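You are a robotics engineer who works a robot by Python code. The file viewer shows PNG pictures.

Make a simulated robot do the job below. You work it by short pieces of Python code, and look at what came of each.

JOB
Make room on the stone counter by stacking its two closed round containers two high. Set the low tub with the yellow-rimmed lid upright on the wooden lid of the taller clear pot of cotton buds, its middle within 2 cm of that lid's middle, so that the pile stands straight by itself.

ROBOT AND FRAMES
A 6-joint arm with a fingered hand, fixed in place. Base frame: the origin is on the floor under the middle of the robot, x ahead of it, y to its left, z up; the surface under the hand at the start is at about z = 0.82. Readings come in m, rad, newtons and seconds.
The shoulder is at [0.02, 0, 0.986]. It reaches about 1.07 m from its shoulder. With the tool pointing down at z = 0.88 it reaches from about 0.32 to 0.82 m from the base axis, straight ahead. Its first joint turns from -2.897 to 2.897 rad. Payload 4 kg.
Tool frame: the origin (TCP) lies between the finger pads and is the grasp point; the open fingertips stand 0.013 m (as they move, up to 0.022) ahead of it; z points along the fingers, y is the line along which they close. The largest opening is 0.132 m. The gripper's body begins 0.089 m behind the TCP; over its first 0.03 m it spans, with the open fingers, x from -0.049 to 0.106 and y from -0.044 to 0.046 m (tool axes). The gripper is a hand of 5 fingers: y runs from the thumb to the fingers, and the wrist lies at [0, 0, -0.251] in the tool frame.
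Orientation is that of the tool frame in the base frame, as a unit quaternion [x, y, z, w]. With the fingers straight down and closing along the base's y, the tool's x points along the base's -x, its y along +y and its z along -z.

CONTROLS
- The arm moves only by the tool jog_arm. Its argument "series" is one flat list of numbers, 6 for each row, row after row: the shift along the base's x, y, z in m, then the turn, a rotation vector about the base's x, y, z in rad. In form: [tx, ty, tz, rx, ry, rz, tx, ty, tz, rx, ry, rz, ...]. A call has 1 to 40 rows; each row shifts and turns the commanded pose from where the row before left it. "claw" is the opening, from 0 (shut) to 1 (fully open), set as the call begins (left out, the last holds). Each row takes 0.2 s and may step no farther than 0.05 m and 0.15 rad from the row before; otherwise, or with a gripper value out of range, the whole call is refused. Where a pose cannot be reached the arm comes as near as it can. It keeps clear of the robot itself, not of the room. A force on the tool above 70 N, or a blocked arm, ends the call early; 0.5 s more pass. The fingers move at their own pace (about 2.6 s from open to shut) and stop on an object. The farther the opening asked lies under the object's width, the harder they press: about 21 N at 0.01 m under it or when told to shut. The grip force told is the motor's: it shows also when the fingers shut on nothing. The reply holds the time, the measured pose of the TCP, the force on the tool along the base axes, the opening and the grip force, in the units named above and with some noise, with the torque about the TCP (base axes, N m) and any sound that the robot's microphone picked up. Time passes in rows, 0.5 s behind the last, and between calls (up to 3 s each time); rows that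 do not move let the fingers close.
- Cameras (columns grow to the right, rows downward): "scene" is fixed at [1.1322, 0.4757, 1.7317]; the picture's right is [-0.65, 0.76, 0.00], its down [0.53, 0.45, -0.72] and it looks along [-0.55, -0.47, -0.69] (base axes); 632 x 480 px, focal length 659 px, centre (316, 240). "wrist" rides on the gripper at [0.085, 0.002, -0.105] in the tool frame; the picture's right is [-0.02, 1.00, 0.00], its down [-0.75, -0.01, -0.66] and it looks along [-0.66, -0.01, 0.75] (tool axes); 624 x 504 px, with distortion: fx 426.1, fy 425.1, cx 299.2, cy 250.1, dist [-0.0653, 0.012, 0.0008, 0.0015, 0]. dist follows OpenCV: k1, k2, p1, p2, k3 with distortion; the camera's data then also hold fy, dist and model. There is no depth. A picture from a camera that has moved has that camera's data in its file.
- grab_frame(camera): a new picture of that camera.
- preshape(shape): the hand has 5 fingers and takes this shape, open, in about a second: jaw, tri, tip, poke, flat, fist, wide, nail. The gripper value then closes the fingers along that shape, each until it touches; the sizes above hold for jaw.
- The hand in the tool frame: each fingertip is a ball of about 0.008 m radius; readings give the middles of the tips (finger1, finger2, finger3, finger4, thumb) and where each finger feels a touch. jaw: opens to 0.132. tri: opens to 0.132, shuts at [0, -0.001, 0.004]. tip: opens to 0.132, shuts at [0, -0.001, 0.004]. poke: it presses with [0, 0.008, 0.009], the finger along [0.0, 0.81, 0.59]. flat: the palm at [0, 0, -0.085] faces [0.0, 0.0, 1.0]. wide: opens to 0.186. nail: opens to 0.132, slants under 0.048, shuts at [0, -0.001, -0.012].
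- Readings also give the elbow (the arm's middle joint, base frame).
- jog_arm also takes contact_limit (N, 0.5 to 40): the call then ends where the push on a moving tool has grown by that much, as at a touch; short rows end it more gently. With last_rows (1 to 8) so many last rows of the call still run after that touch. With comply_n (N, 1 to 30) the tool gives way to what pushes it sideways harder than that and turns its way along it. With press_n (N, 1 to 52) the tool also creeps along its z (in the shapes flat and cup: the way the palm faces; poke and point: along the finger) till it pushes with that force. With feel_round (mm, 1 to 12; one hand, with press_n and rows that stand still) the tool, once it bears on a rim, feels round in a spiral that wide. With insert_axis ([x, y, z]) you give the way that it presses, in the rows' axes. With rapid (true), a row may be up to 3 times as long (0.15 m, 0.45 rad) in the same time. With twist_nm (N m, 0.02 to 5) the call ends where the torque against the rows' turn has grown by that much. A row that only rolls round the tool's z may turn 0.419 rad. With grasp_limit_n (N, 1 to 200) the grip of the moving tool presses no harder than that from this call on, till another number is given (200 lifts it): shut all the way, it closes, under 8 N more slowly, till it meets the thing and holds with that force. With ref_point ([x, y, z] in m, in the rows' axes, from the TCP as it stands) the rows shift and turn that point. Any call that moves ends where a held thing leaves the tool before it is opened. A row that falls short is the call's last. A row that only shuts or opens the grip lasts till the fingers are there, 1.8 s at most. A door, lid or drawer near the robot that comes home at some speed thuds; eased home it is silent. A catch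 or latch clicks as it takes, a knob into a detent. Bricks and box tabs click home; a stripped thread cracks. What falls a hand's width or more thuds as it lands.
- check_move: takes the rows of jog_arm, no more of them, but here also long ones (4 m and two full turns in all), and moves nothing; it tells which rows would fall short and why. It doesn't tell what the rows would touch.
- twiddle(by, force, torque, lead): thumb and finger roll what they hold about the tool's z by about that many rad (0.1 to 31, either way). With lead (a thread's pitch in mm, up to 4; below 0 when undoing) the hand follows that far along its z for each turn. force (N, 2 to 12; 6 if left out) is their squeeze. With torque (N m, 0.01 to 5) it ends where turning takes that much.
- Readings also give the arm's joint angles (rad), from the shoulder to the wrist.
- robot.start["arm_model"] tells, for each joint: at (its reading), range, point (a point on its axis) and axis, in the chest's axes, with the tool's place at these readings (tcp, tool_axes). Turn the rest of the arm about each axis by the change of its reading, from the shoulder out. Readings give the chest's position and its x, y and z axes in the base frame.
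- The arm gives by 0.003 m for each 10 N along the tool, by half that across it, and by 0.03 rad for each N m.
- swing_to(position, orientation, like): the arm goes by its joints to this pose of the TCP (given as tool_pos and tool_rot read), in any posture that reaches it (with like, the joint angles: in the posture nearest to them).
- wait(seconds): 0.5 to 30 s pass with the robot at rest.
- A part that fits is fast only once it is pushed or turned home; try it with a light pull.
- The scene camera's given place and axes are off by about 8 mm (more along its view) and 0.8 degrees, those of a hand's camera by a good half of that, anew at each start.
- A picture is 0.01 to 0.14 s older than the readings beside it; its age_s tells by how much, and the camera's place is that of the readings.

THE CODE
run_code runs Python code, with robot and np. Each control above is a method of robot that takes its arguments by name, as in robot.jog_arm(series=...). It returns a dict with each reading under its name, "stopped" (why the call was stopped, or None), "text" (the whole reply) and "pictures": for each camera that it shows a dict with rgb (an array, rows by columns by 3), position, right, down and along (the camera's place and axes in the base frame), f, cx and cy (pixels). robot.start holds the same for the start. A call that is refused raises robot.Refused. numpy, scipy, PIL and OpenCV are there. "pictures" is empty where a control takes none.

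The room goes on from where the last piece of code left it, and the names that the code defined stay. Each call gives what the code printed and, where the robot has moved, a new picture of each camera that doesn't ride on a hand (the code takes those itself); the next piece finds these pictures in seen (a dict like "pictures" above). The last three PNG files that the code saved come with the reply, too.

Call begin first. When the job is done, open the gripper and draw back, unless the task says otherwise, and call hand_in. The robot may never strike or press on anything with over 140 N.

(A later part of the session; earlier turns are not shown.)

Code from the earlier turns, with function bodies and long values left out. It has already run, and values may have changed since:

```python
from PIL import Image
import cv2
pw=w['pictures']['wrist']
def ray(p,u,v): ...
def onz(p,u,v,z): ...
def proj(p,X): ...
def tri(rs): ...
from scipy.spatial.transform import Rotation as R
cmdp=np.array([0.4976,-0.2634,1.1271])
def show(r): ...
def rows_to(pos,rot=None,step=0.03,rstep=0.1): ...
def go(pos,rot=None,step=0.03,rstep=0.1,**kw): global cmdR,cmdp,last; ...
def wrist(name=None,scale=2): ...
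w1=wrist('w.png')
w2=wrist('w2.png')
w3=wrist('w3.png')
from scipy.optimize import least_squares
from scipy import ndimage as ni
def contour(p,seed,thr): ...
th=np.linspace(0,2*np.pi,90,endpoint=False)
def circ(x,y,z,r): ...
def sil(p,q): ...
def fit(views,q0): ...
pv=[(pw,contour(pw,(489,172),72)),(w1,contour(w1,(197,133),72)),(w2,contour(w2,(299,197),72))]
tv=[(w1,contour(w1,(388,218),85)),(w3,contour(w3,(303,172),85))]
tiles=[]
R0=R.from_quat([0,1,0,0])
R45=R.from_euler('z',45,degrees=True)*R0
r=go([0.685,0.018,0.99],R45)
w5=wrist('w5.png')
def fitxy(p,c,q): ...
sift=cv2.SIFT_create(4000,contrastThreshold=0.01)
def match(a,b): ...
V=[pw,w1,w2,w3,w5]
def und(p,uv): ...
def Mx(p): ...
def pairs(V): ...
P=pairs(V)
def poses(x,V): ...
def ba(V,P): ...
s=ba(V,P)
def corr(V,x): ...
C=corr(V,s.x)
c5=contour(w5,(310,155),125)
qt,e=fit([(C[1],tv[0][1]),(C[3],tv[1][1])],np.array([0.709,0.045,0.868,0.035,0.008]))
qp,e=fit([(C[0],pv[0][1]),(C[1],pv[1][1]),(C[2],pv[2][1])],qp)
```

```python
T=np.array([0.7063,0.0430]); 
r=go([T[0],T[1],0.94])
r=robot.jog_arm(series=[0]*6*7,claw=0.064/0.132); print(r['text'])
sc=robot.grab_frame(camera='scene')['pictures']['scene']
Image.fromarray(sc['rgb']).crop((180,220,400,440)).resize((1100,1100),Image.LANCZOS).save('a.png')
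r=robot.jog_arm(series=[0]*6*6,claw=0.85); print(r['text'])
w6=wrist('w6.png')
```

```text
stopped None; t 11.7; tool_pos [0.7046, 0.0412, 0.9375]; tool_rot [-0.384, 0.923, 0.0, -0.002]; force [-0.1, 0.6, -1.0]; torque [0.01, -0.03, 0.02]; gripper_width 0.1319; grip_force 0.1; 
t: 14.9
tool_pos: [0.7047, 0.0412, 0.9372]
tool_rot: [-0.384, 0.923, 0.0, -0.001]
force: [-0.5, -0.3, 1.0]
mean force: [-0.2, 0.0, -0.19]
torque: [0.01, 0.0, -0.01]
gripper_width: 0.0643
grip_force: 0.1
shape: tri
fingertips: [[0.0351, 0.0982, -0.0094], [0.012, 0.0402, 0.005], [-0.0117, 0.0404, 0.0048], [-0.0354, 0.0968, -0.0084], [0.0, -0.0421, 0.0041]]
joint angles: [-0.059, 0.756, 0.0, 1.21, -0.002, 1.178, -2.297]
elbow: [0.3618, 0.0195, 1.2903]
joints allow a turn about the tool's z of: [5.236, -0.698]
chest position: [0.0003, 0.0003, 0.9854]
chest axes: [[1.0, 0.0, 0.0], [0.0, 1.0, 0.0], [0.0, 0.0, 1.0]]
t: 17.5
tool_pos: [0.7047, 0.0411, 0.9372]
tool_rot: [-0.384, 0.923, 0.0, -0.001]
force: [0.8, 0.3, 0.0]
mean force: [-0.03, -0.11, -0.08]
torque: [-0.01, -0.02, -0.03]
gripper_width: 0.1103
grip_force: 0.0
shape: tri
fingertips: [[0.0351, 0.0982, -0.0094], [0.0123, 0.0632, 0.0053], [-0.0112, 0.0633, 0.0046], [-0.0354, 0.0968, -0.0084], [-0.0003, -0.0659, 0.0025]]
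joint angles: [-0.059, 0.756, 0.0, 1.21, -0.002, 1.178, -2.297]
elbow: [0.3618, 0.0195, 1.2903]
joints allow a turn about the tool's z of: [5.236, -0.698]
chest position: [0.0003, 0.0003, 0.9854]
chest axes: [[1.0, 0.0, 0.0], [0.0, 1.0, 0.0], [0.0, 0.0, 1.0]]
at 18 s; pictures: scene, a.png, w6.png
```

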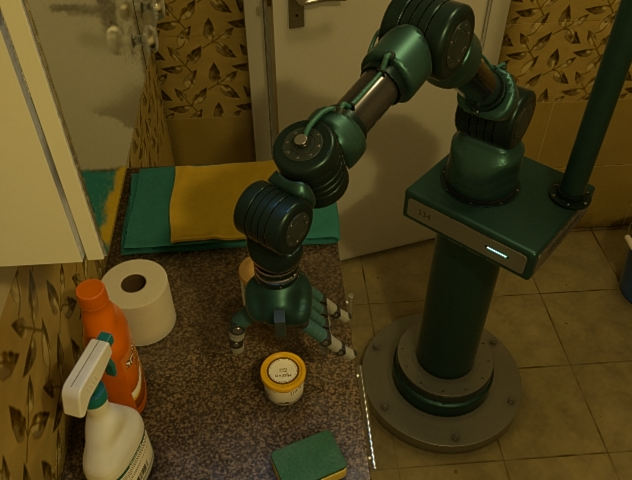

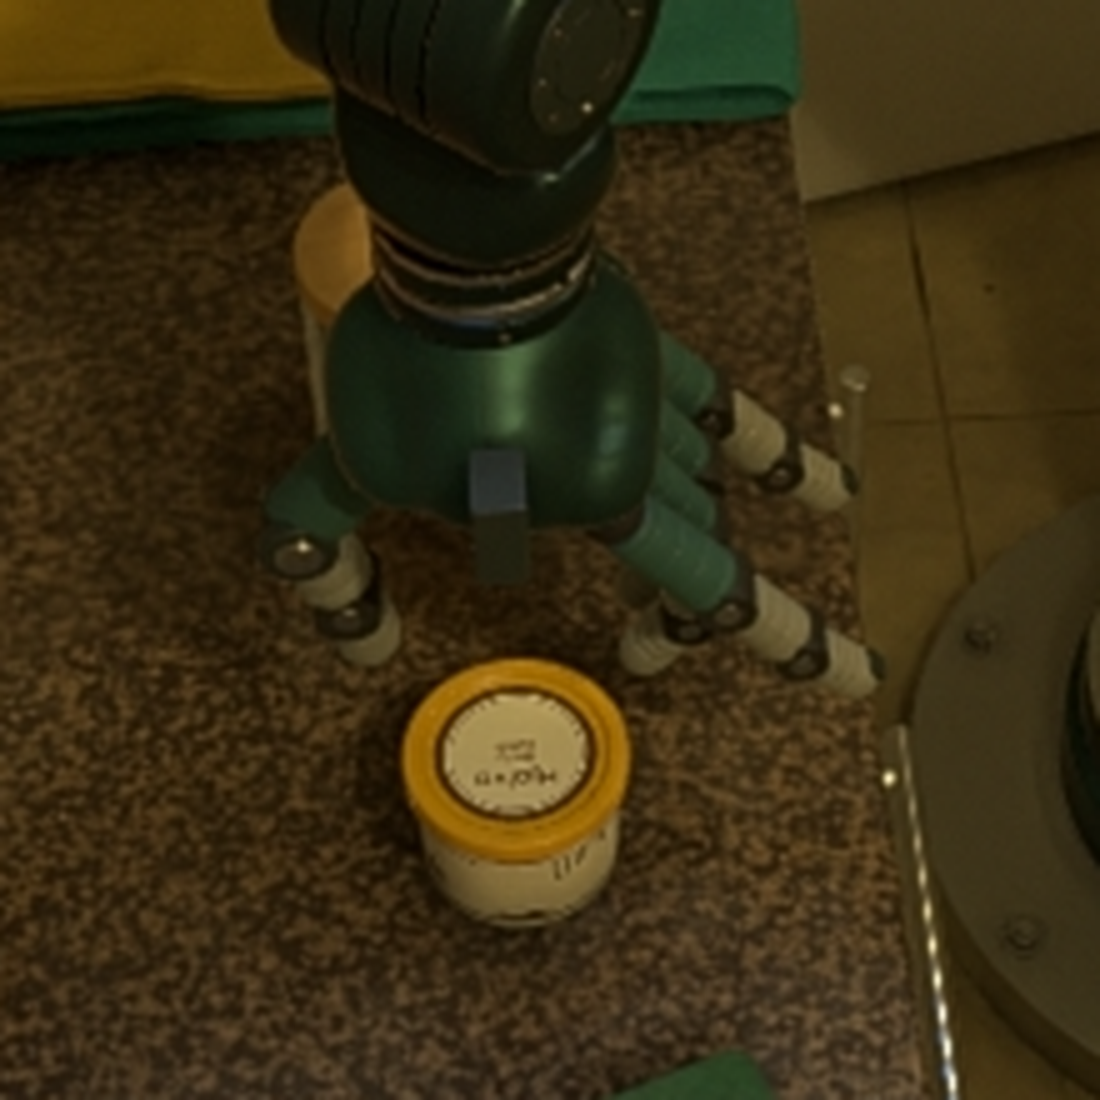

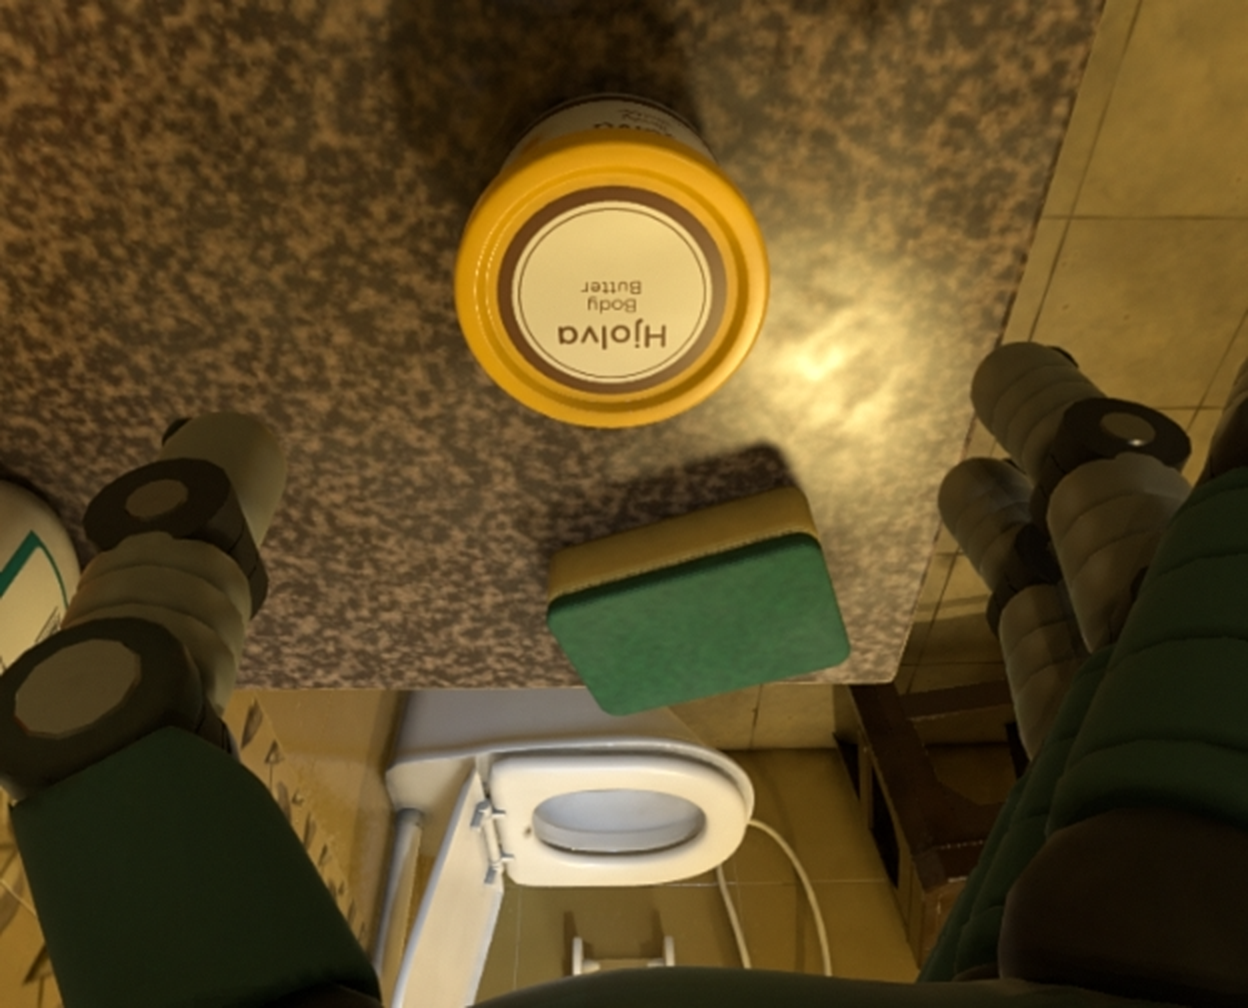

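```python
V=[pw,w1,w2,w3,w5,w6];P=pairs(V);s=ba(V,P);print(s.x[:7]);C=corr(V,s.x)
mount=s.x[:7].copy()
def cw(p): return corr([p],np.r_[mount,np.zeros(6)])[0]
L,e=tri([ray(C[1],776/2-.25,437/2-.25),ray(C[3],607/2-.25,345/2-.25),ray(C[4],619/2-.25,310/2-.25),ray(C[5],612/2-.25,295/2-.25)]);print(L,e)
print(fit([(C[0],pv[0][1]),(C[1],pv[1][1]),(C[2],pv[2][1])],qp))
off=np.array([0.0016,0.0018,0.002])
r=go(np.array([L[0],L[1],0.89])+off,step=0.01,contact_limit=5)
w7=wrist('w7.png')
print('label now',onz(cw(w7),*proj(cw(w7),L)[0],L[2]),proj(cw(w7),L)*2)
```

```text
[ 0.8187 -0.002  -0.0002 -0.0005  0.0092 -0.0006  0.0036]
[0.7066 0.0434 0.8664] [np.float64(0.000338956247587429), np.float64(0.0005941912294261605), np.float64(0.00020350994355449858), np.float64(0.0002640215491170998)]
(array([ 0.5997, -0.1049,  0.9129,  0.0368,  0.0091]), np.float64(1.0648401801592204))
stopped None; t 19.9; tool_pos [0.7069, 0.0452, 0.892]; tool_rot [-0.384, 0.923, 0.0, -0.001]; force [-0.3, 0.2, 0.2]; torque [0.05, -0.03, -0.01]; gripper_width 0.1103; grip_force 0.1; 
label now [0.7066 0.0434 0.8664] [[608.3823 383.9647]]
at 20 s; pictures: scene, w7.png
```

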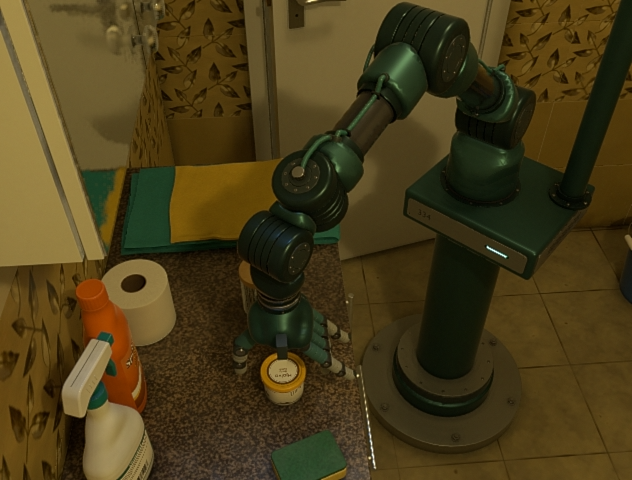

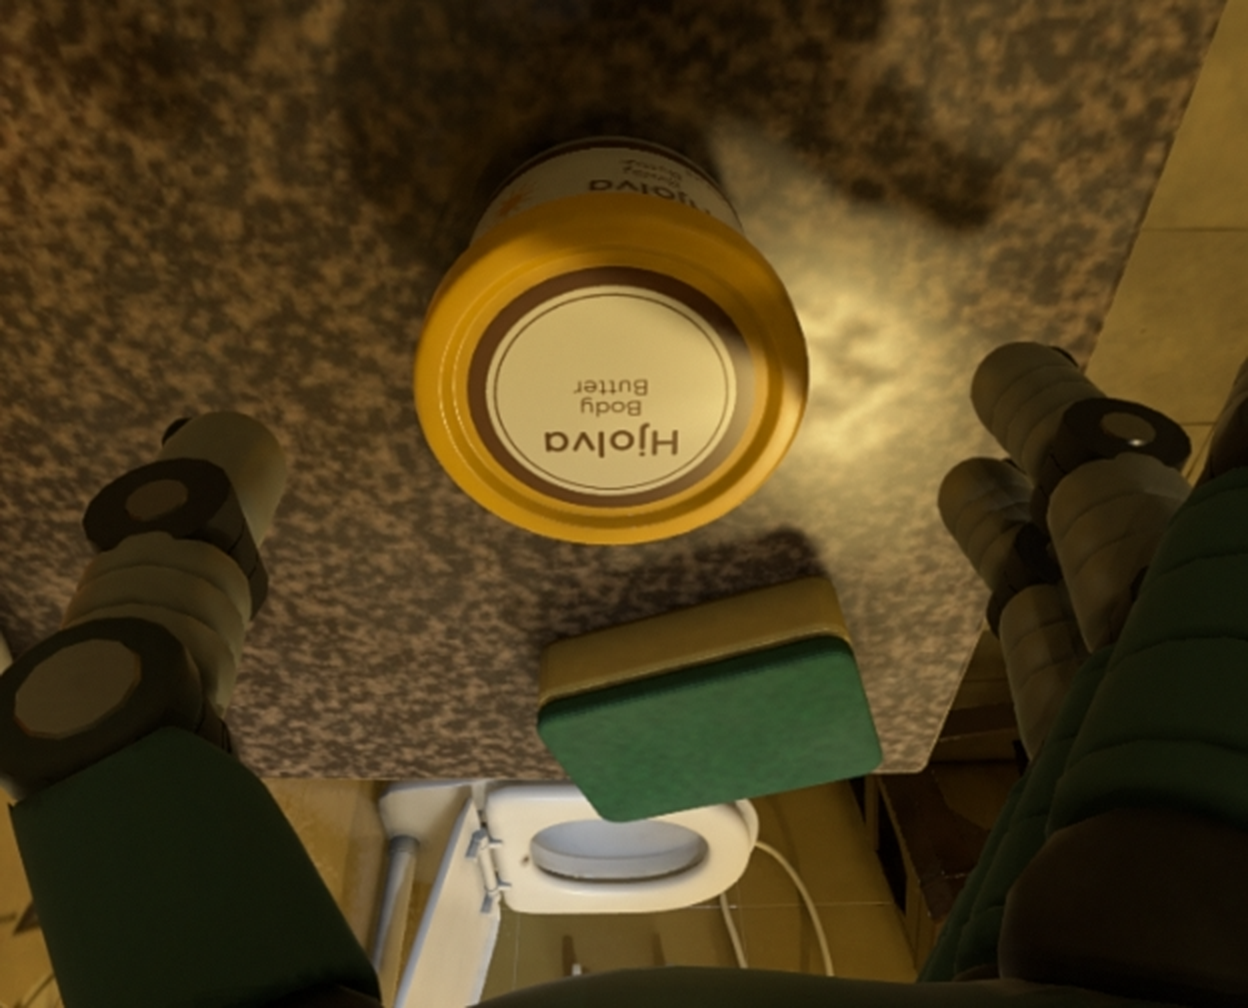

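```python
r=go(np.array([L[0]+0.001,L[1]+0.0005,0.854]),step=0.008,contact_limit=5)
r0=robot.wait(seconds=1);print(r0['text'])
w8=wrist('w8.png')
if not r['stopped']:
    r=robot.jog_arm(series=[0]*6*12,claw=0,grasp_limit_n=10);print(r['text'])
    w9=wrist('w9.png')
```

```text
stopped None; t 21.8; tool_pos [0.7083, 0.043, 0.8521]; tool_rot [-0.384, 0.923, 0.0, -0.001]; force [0.1, -0.2, -0.4]; torque [0.03, -0.01, 0.02]; gripper_width 0.1103; grip_force 0.1; 
t: 22.8
tool_pos: [0.7084, 0.0431, 0.8525]
tool_rot: [-0.384, 0.923, 0.0, -0.001]
force: [0.4, -0.4, -0.6]
mean force: [0.02, 0.03, 0.04]
torque: [0.0, 0.0, 0.02]
gripper_width: 0.1103
grip_force: 0.0
shape: tri
fingertips: [[0.0351, 0.0982, -0.0094], [0.0123, 0.0632, 0.0053], [-0.0112, 0.0633, 0.0046], [-0.0354, 0.0968, -0.0084], [-0.0003, -0.0659, 0.0025]]
joint angles: [-0.063, 0.838, 0.0, 1.293, 0.0, 1.012, -2.295]
elbow: [0.3836, 0.0245, 1.2578]
chest position: [0.0003, 0.0003, 0.9854]
chest axes: [[1.0, 0.0, 0.0], [0.0, 1.0, 0.0], [0.0, 0.0, 1.0]]
t: 27.9
tool_pos: [0.7083, 0.0431, 0.8524]
tool_rot: [-0.384, 0.923, 0.001, -0.001]
force: [-0.6, 0.5, -0.4]
mean force: [-0.3, 0.11, 0.07]
torque: [0.06, 0.04, 0.0]
gripper_width: 0.0566
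grip_force: 10.0
shape: tri
fingertips: [[0.0354, 0.0833, 0.0019], [0.0121, 0.0336, 0.0055], [-0.0122, 0.0327, 0.0046], [-0.0351, 0.0842, 0.0019], [0.0, -0.0422, 0.0024]]
touch: [-, [0.0098, 0.0263, 0.0051], [-0.0096, 0.027, 0.0054], -, [-0.0004, -0.0345, -0.0054]]
joint angles: [-0.061, 0.838, 0.0, 1.293, -0.003, 1.014, -2.293]
elbow: [0.3848, 0.0209, 1.258]
joints allow a turn about the tool's z of: [5.236, -0.698]
chest position: [0.0003, 0.0003, 0.9854]
chest axes: [[1.0, 0.0, 0.0], [0.0, 1.0, 0.0], [0.0, 0.0, 1.0]]
at 28 s; pictures: scene, w8.png, w9.png
```

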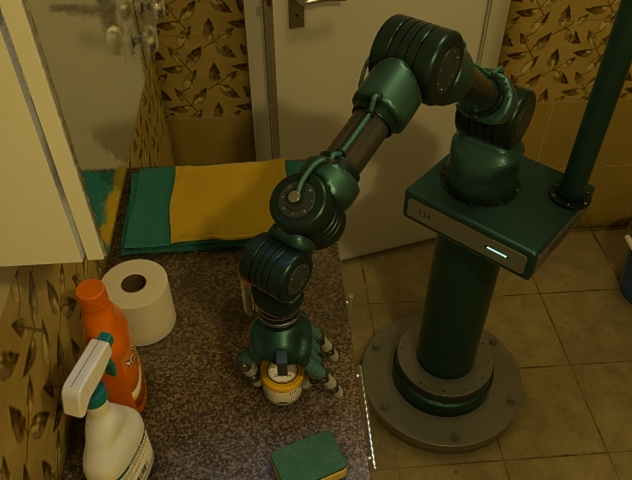

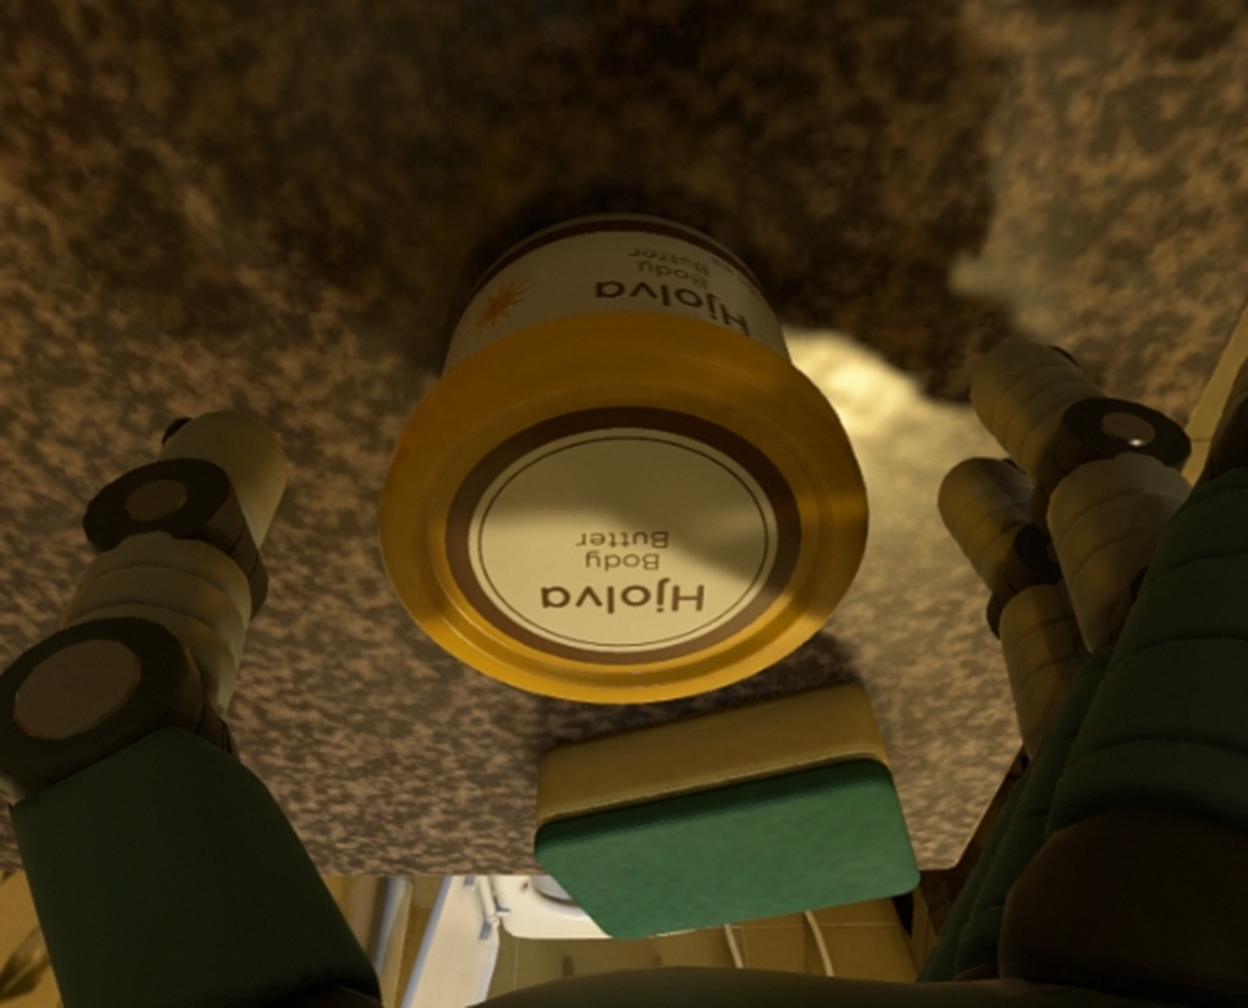

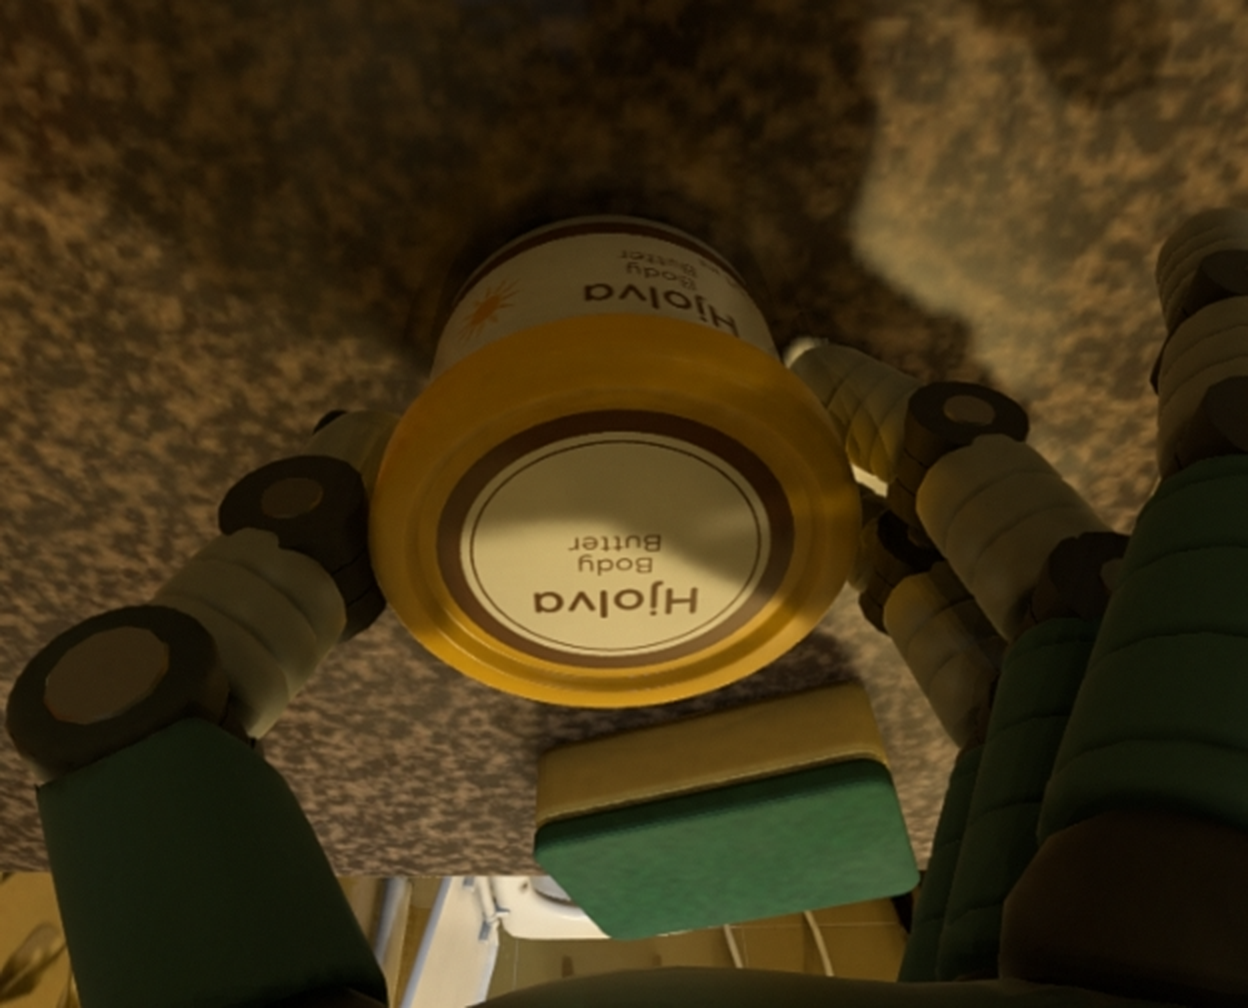

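```python
zgrip=0.8524
r=go(cmdp+[0,0,0.02],step=0.004)
r=robot.wait(seconds=1.5);print(r['text'])
w10=wrist('w10.png')
sc=robot.grab_frame(camera='scene')['pictures']['scene']
Image.fromarray(sc['rgb']).crop((210,290,360,440)).resize((1050,1050),Image.LANCZOS).save('a.png')
```

```text
stopped None; t 29.4; tool_pos [0.7067, 0.0436, 0.8712]; tool_rot [-0.384, 0.923, 0.0, -0.001]; force [0.2, 0.1, -2.4]; torque [-0.06, 0.0, -0.03]; gripper_width 0.0564; grip_force 9.6; 
t: 30.9
tool_pos: [0.7068, 0.0436, 0.8717]
tool_rot: [-0.384, 0.923, 0.0, -0.001]
force: [0.4, 0.0, -1.6]
mean force: [-0.14, -0.35, -1.64]
torque: [-0.01, 0.0, 0.0]
gripper_width: 0.0564
grip_force: 10.2
shape: tri
fingertips: [[0.0354, 0.0833, 0.0019], [0.0121, 0.0336, 0.0055], [-0.0122, 0.0327, 0.0046], [-0.0351, 0.0842, 0.0019], [0.0, -0.0422, 0.0024]]
touch: [-, [0.0095, 0.0265, 0.005], [-0.0101, 0.0273, 0.0053], -, [-0.0006, -0.0343, -0.0047]]
joint angles: [-0.063, 0.817, 0.0, 1.278, -0.002, 1.049, -2.295]
elbow: [0.3804, 0.0237, 1.2674]
chest position: [0.0003, 0.0003, 0.9854]
chest axes: [[1.0, 0.0, 0.0], [0.0, 1.0, 0.0], [0.0, 0.0, 1.0]]
at 31 s; pictures: scene, w10.png, a.png
```

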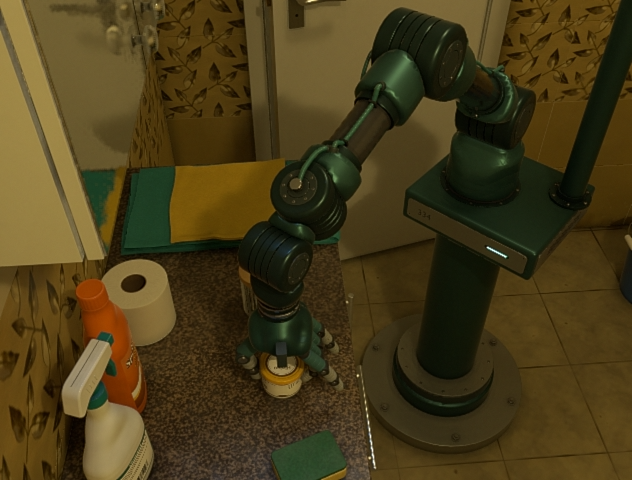

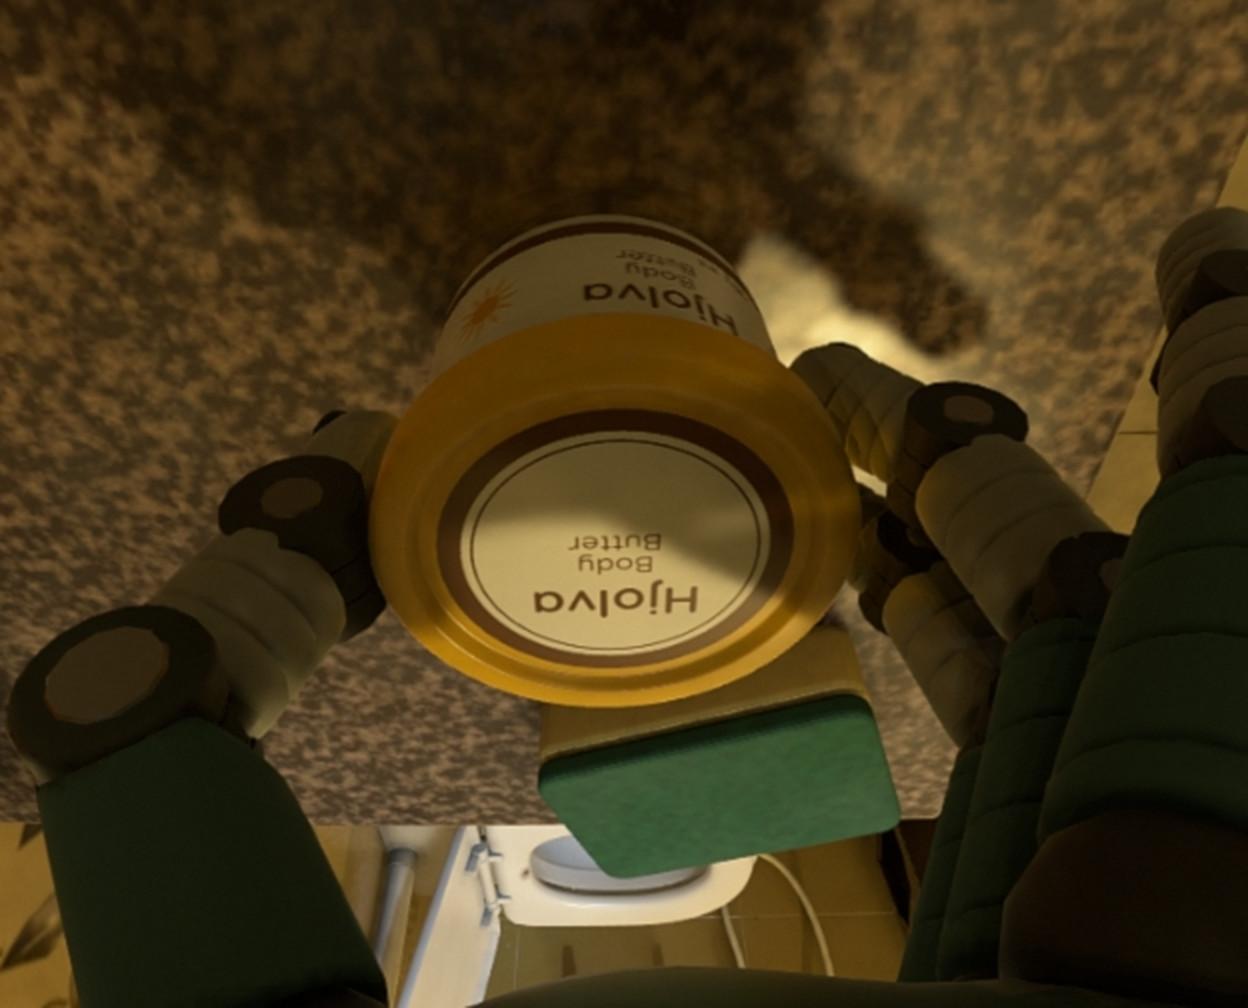

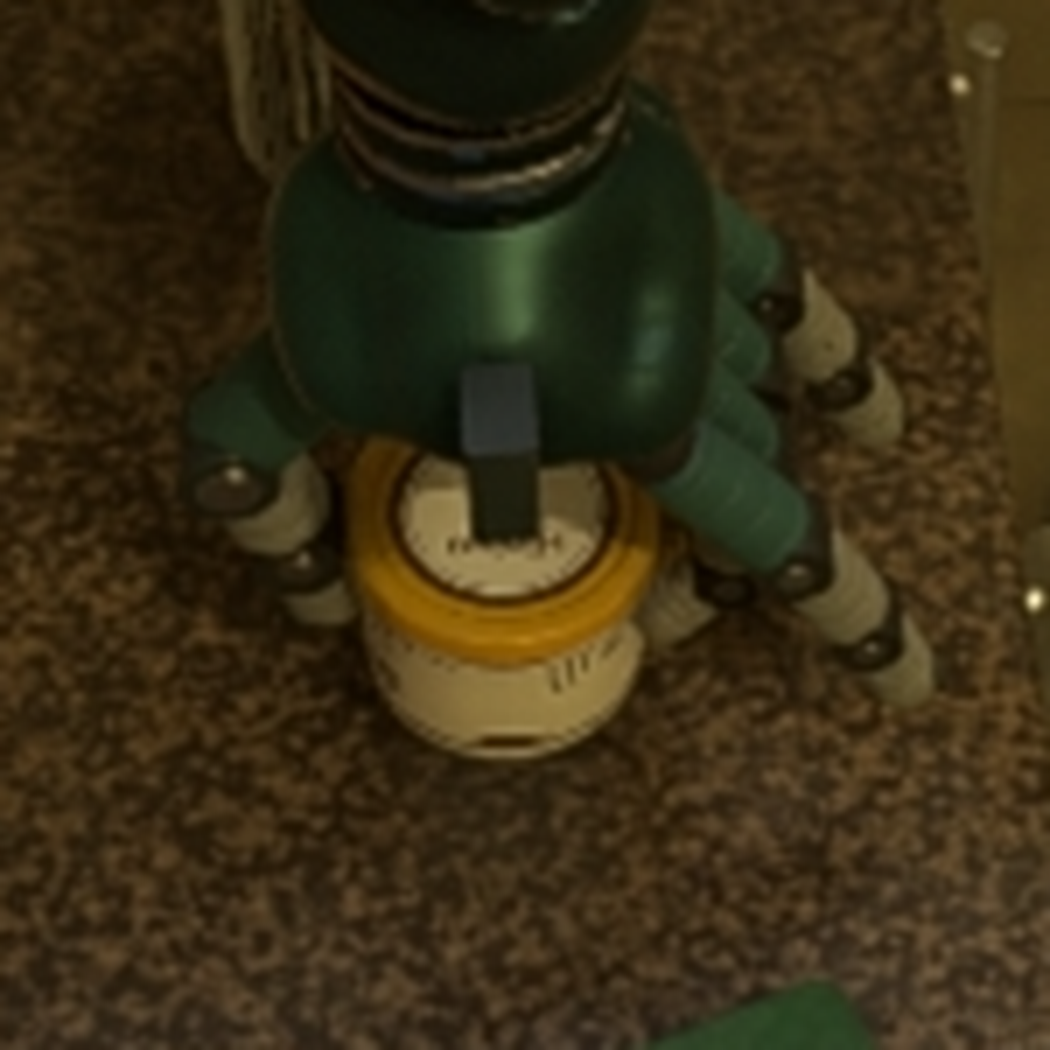

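```python
Pot=np.array([0.5997,-0.1049,0.9129])
r=go([cmdp[0],cmdp[1],1.0],step=0.012)
print(robot.check_move(series=rows_to([Pot[0],Pot[1],1.0],step=0.012))['text'])
r=go([Pot[0],Pot[1],1.0],step=0.012)
r=robot.wait(seconds=1.0);print(r['text'])
w11=wrist()
def overlay(p,items,name,scale=2):
    im=cv2.resize(p['rgb'],None,fx=scale,fy=scale,interpolation=cv2.INTER_CUBIC).copy()
    for c,col in items:
        for a in proj(p,c): cv2.circle(im,tuple(((a+.5)*scale).astype(int)),1,col,-1)
    Image.fromarray(im).save(name)
tp=np.array(r['tool_pos'])
overlay(cw(w11),[(circ(*Pot,0.0368),(0,255,0)),(circ(Pot[0],Pot[1],0.904,0.0368),(0,255,0)),(circ(Pot[0],Pot[1],0.82,0.035),(0,255,255)),(circ(tp[0],tp[1],tp[2]+0.017,0.035),(255,0,255))],'w11.png')
sc=robot.grab_frame(camera='scene')['pictures']['scene']
Image.fromarray(sc['rgb']).crop((170,160,350,340)).resize((1080,1080),Image.LANCZOS).save('a.png')
```

```text
stopped None; t 33.5; tool_pos [0.7065, 0.0436, 0.9983]; tool_rot [-0.384, 0.923, 0.0, -0.001]; force [0.6, 0.3, -1.1]; torque [0.0, -0.01, -0.01]; gripper_width 0.0564; grip_force 10.1; 
every row is in reach
fingertips at the last pose, as now bent (base frame): [[0.516, -0.071, 0.997], [0.568, -0.091, 0.994], [0.585, -0.074, 0.994], [0.565, -0.022, 0.997], [0.629, -0.135, 0.996]]
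stopped None; t 37.2; tool_pos [0.5986, -0.1076, 0.9993]; tool_rot [-0.384, 0.923, 0.001, 0.0]; force [-0.2, 0.3, -2.4]; torque [-0.01, 0.01, -0.01]; gripper_width 0.0561; grip_force 10.2; 
t: 38.2
tool_pos: [0.5988, -0.1075, 0.9993]
tool_rot: [-0.384, 0.923, 0.0, -0.001]
force: [-0.3, -0.5, -1.9]
mean force: [0.29, -0.09, -1.72]
torque: [-0.02, 0.03, -0.02]
gripper_width: 0.0561
grip_force: 9.5
shape: tri
fingertips: [[0.0354, 0.0833, 0.0019], [0.0121, 0.0336, 0.0055], [-0.0122, 0.0327, 0.0046], [-0.0351, 0.0842, 0.0019], [0.0, -0.0422, 0.0024]]
touch: [-, [0.0095, 0.0271, 0.005], [-0.0105, 0.0275, 0.005], -, [0.0006, -0.0347, -0.0051]]
joint angles: [0.18, 0.49, 0.0, 1.529, 0.0, 1.126, -2.539]
elbow: [0.2649, -0.0463, 1.3675]
chest position: [0.0003, 0.0003, 0.9854]
chest axes: [[1.0, 0.0, 0.0], [0.0, 1.0, 0.0], [0.0, 0.0, 1.0]]
at 38 s; pictures: scene, w11.png, a.png
```

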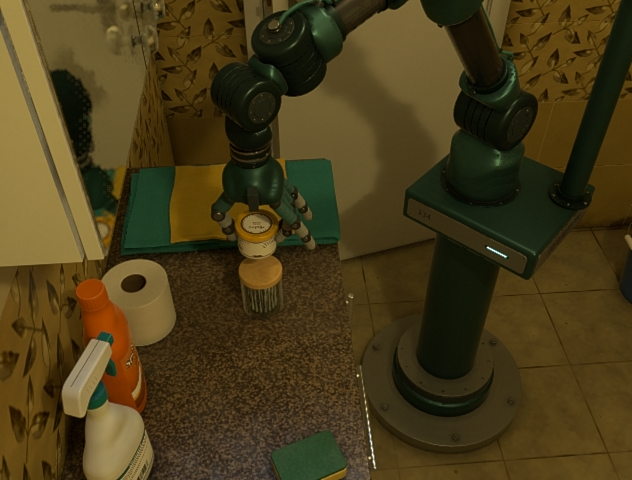

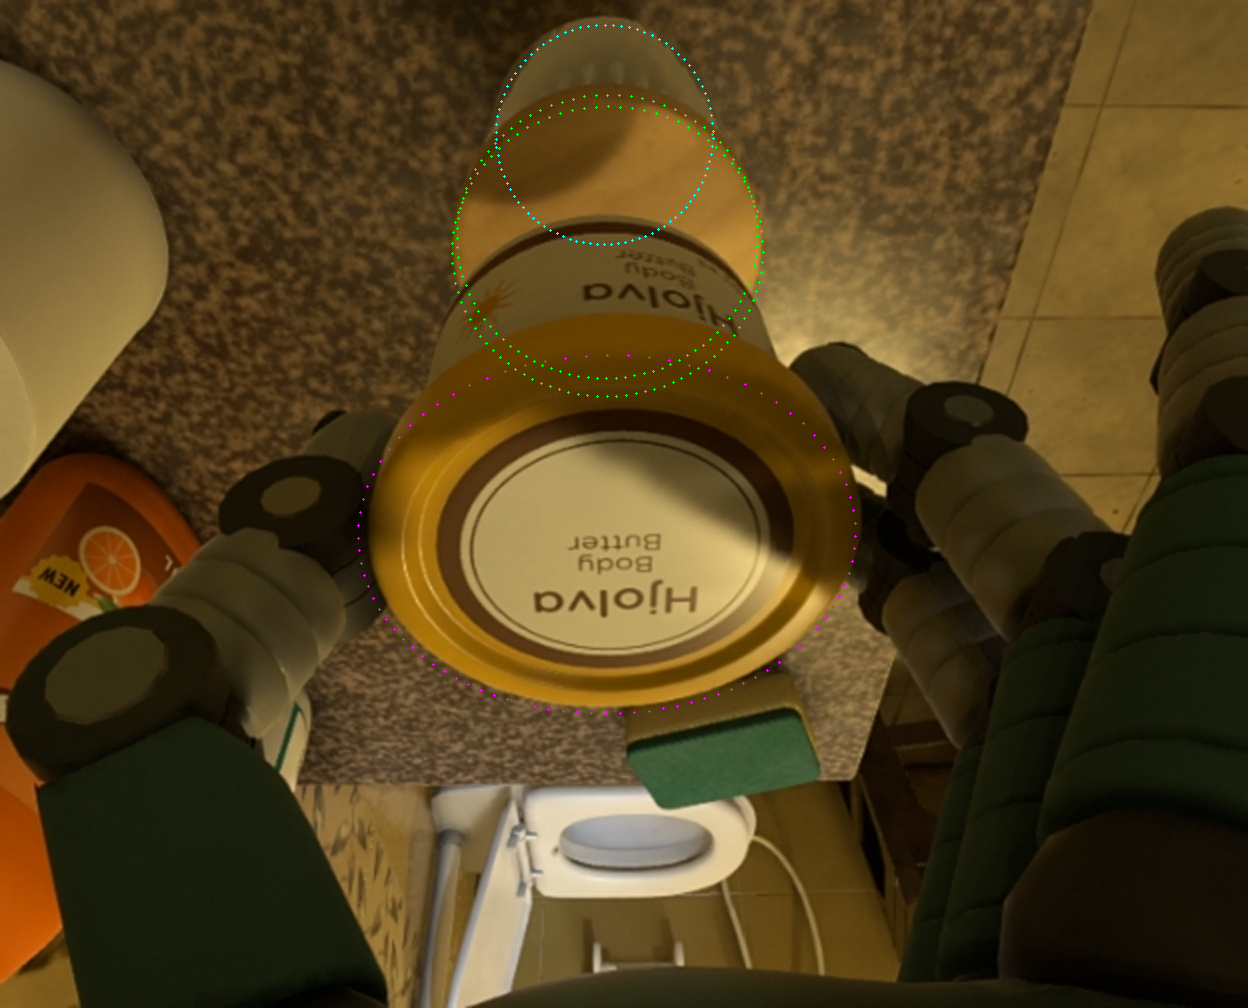

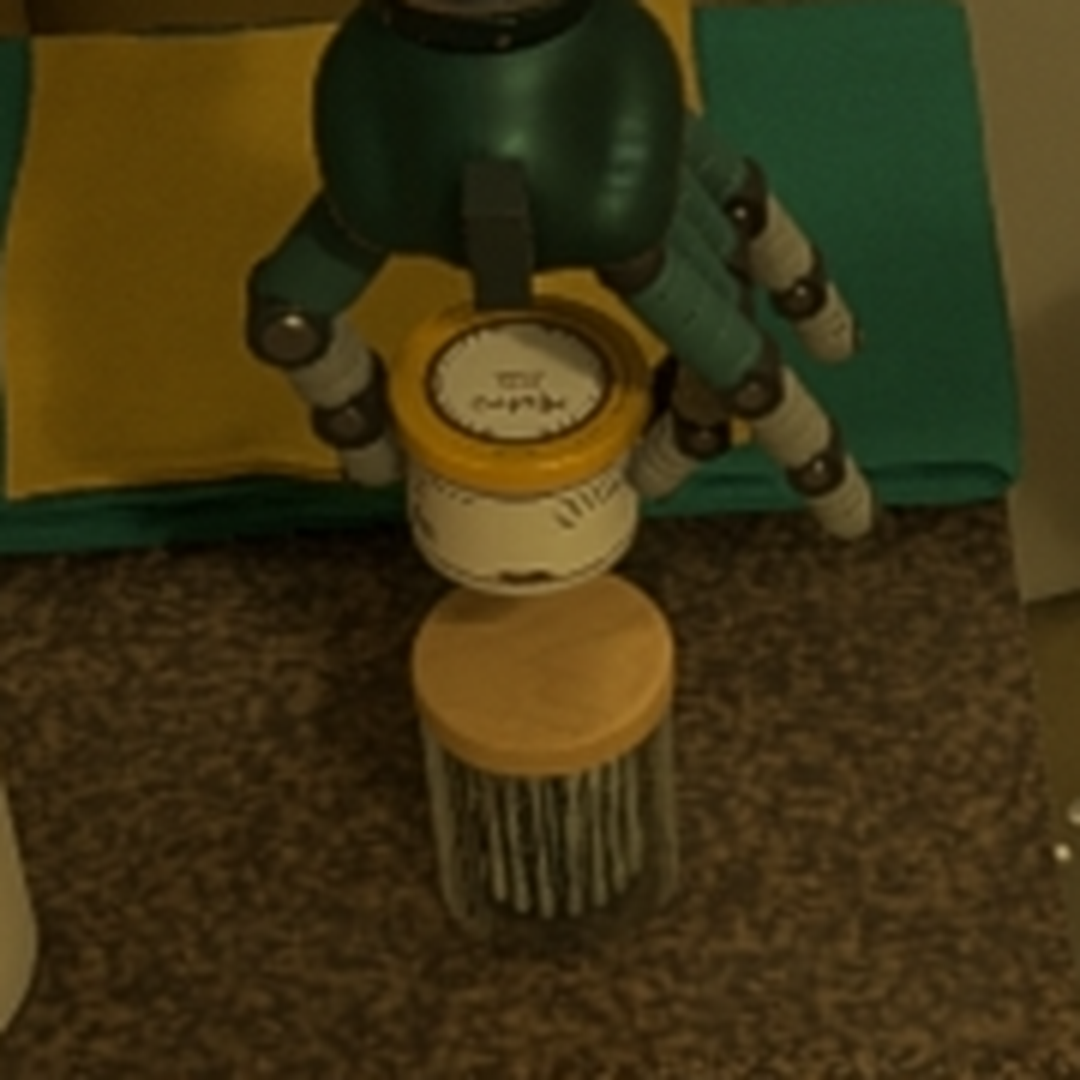

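```python
r=go([Pot[0]+0.0005,Pot[1]+0.0005,0.958],step=0.005,contact_limit=3)
r=robot.wait(seconds=1.0);print(r['text'])
w12=wrist()
overlay(cw(w12),[(circ(*Pot,0.0368),(0,255,0))],'w12.png')
sc=robot.grab_frame(camera='scene')['pictures']['scene']
Image.fromarray(sc['rgb']).crop((170,160,350,340)).resize((1080,1080),Image.LANCZOS).save('a.png')
```

```text
stopped None; t 40.6; tool_pos [0.6009, -0.1044, 0.9571]; tool_rot [-0.384, 0.923, 0.0, -0.001]; force [0.0, -0.4, -1.2]; torque [-0.02, 0.0, -0.03]; gripper_width 0.0568; grip_force 10.2; 
t: 41.6
tool_pos: [0.601, -0.1044, 0.9574]
tool_rot: [-0.384, 0.923, 0.0, -0.001]
force: [0.5, 0.3, -2.5]
mean force: [-0.1, -0.07, -1.65]
torque: [-0.02, 0.0, 0.02]
gripper_width: 0.057
grip_force: 9.9
shape: tri
fingertips: [[0.0348, 0.0781, 0.0039], [0.0121, 0.0336, 0.0055], [-0.0122, 0.0327, 0.0046], [-0.0346, 0.0776, 0.0033], [0.0, -0.0422, 0.0024]]
touch: [-, [0.0107, 0.0271, 0.0047], [-0.0099, 0.0273, 0.0052], -, [-0.0007, -0.0377, -0.016]]
joint angles: [0.178, 0.527, 0.0, 1.588, 0.0, 1.028, -2.538]
elbow: [0.2819, -0.0494, 1.3597]
chest position: [0.0003, 0.0003, 0.9854]
chest axes: [[1.0, 0.0, 0.0], [0.0, 1.0, 0.0], [0.0, 0.0, 1.0]]
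at 42 s; pictures: scene, w12.png, a.png
```

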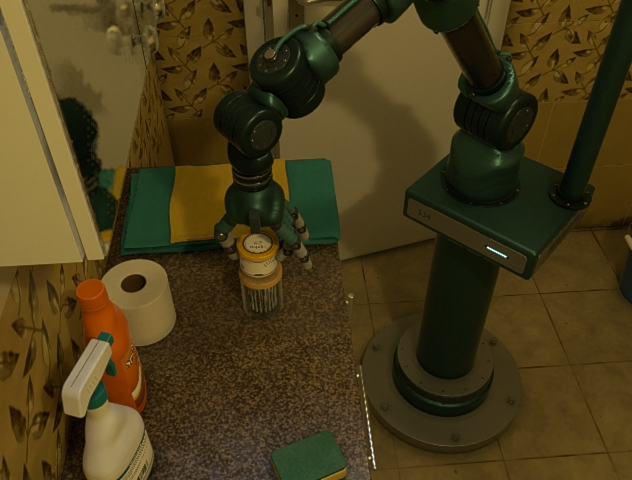

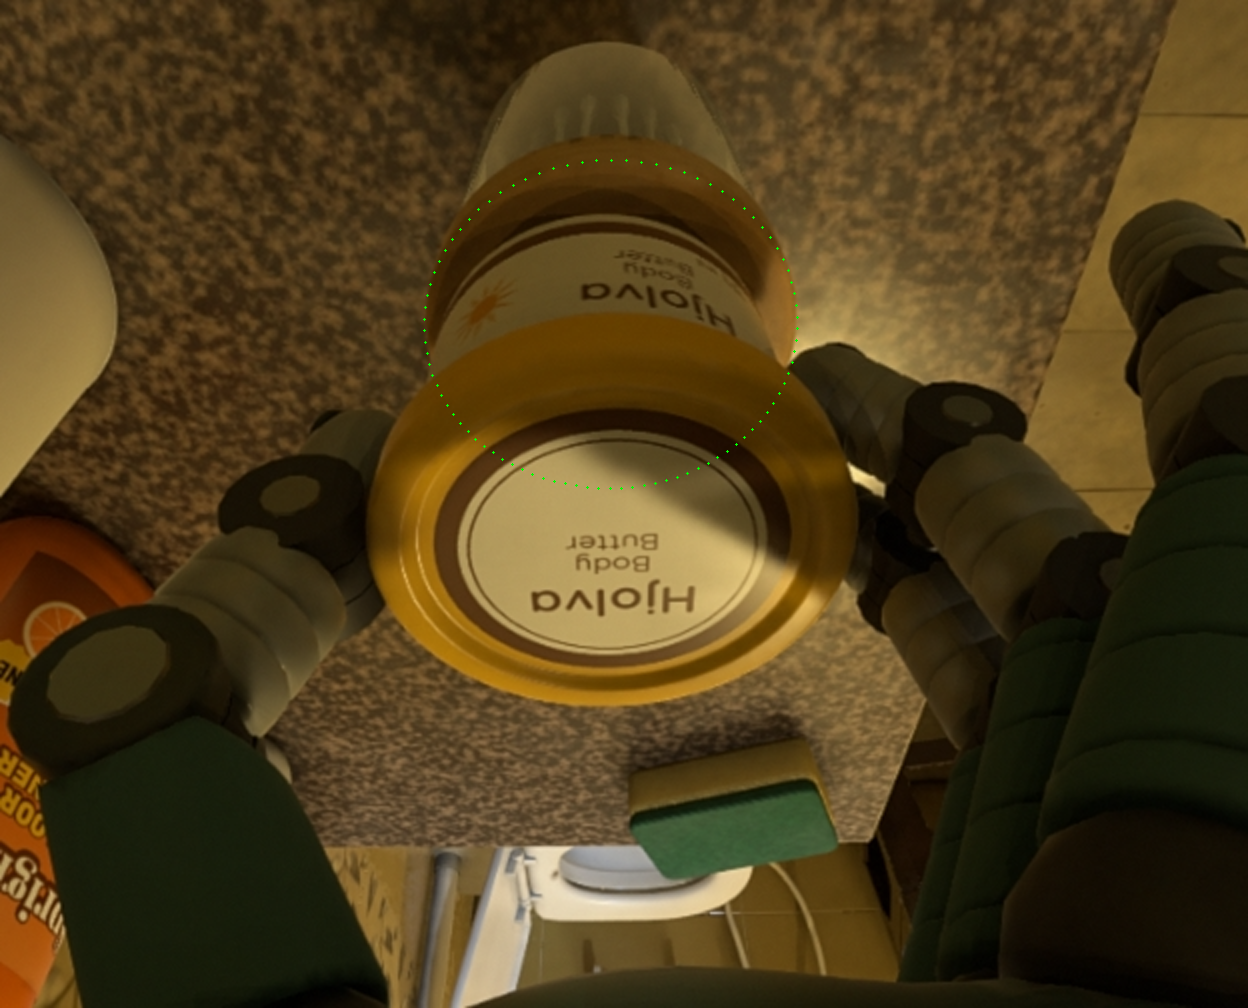

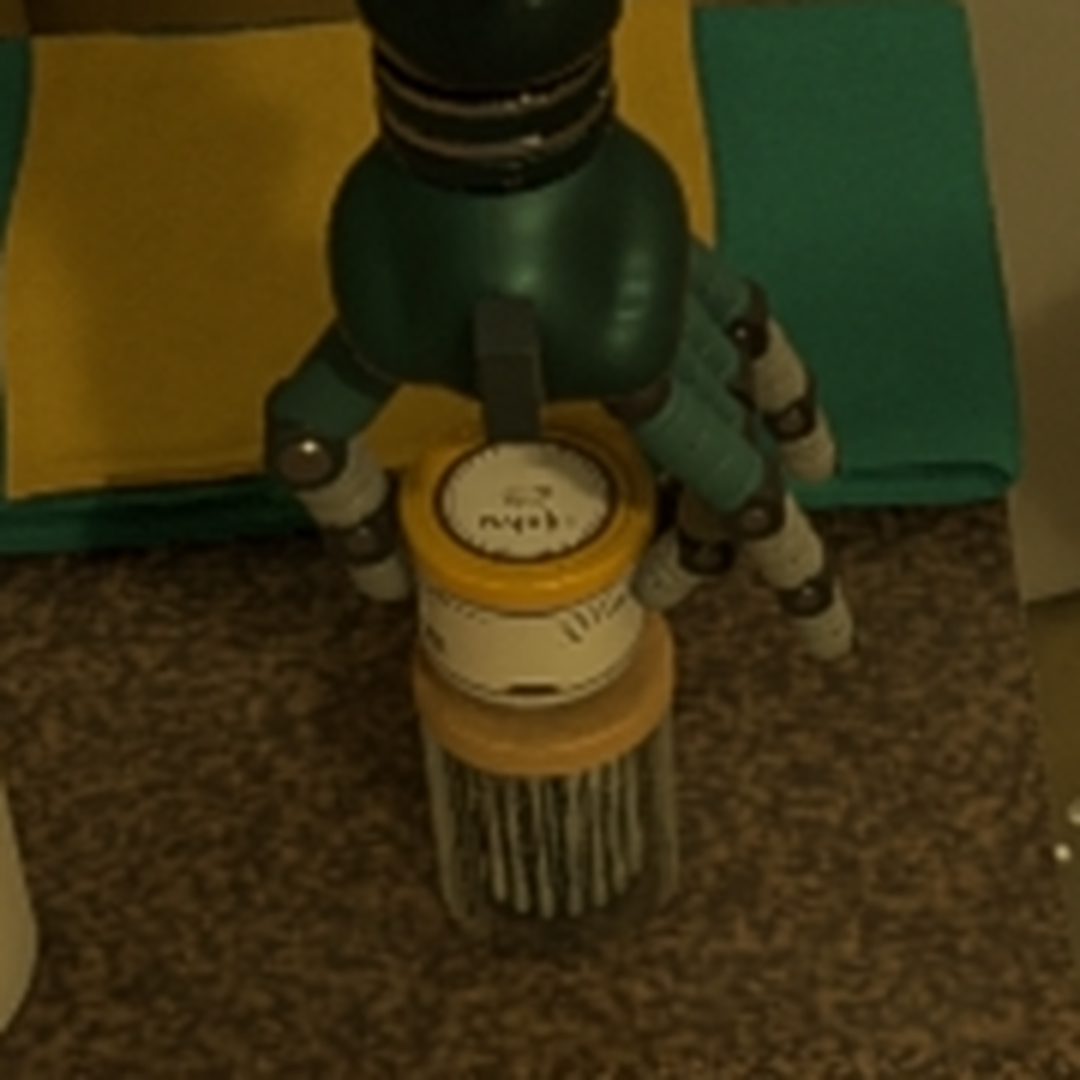

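```python
r=go(cmdp+[-0.001,0.001,-0.004],step=0.002)
r=go([cmdp[0],cmdp[1],0.938],step=0.0008,contact_limit=2.5)
r=robot.wait(seconds=1.0);print(r['text'])
w13=wrist('w13.png')
sc=robot.grab_frame(camera='scene')['pictures']['scene']
Image.fromarray(sc['rgb']).crop((170,160,350,340)).resize((1080,1080),Image.LANCZOS).save('a.png')
```

```text
stopped None; t 42.5; tool_pos [0.6001, -0.1038, 0.9531]; tool_rot [-0.384, 0.923, 0.0, -0.001]; force [-0.4, 0.2, -2.4]; torque [0.0, 0.04, -0.01]; gripper_width 0.057; grip_force 9.9; 
t: 45.0
tool_pos: [0.5998, -0.1035, 0.9483]
tool_rot: [-0.384, 0.923, 0.001, -0.001]
force: [-0.5, -0.1, -0.4]
torque: [0.03, 0.03, -0.03]
gripper_width: 0.057
grip_force: 10.0
shape: tri
fingertips: [[0.0348, 0.0781, 0.0039], [0.0121, 0.0336, 0.0055], [-0.0122, 0.0327, 0.0046], [-0.0346, 0.0776, 0.0033], [0.0, -0.0422, 0.0024]]
touch: [-, [0.0105, 0.027, 0.0045], [-0.0102, 0.0272, 0.0052], -, [-0.0007, -0.0381, -0.0158]]
joint angles: [0.178, 0.534, 0.0, 1.602, 0.0, 1.009, -2.536]
elbow: [0.2816, -0.0476, 1.354]
joints allow a turn about the tool's z of: [5.411, -0.349]
chest position: [0.0003, 0.0003, 0.9854]
chest axes: [[1.0, 0.0, 0.0], [0.0, 1.0, 0.0], [0.0, 0.0, 1.0]]
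stopped in row 10: the force on the tool changed by as much as was asked; the commanded pose now lies on the row's line, as far along as the tool got
t: 46.0
tool_pos: [0.5998, -0.1035, 0.9484]
tool_rot: [-0.384, 0.923, 0.001, -0.001]
force: [-0.2, 0.2, -1.1]
mean force: [-0.17, 0.16, -0.45]
torque: [0.03, 0.0, -0.01]
gripper_width: 0.057
grip_force: 10.6
shape: tri
fingertips: [[0.0348, 0.0781, 0.0039], [0.0121, 0.0336, 0.0055], [-0.0122, 0.0327, 0.0046], [-0.0346, 0.0776, 0.0033], [0.0, -0.0422, 0.0024]]
touch: [-, [0.0102, 0.0272, 0.0043], [-0.0093, 0.0273, 0.0054], -, [-0.0002, -0.0375, -0.0156]]
joint angles: [0.178, 0.534, 0.0, 1.602, 0.0, 1.009, -2.536]
elbow: [0.2816, -0.0476, 1.354]
chest position: [0.0003, 0.0003, 0.9854]
chest axes: [[1.0, 0.0, 0.0], [0.0, 1.0, 0.0], [0.0, 0.0, 1.0]]
at 46 s; pictures: scene, w13.png, a.png
```

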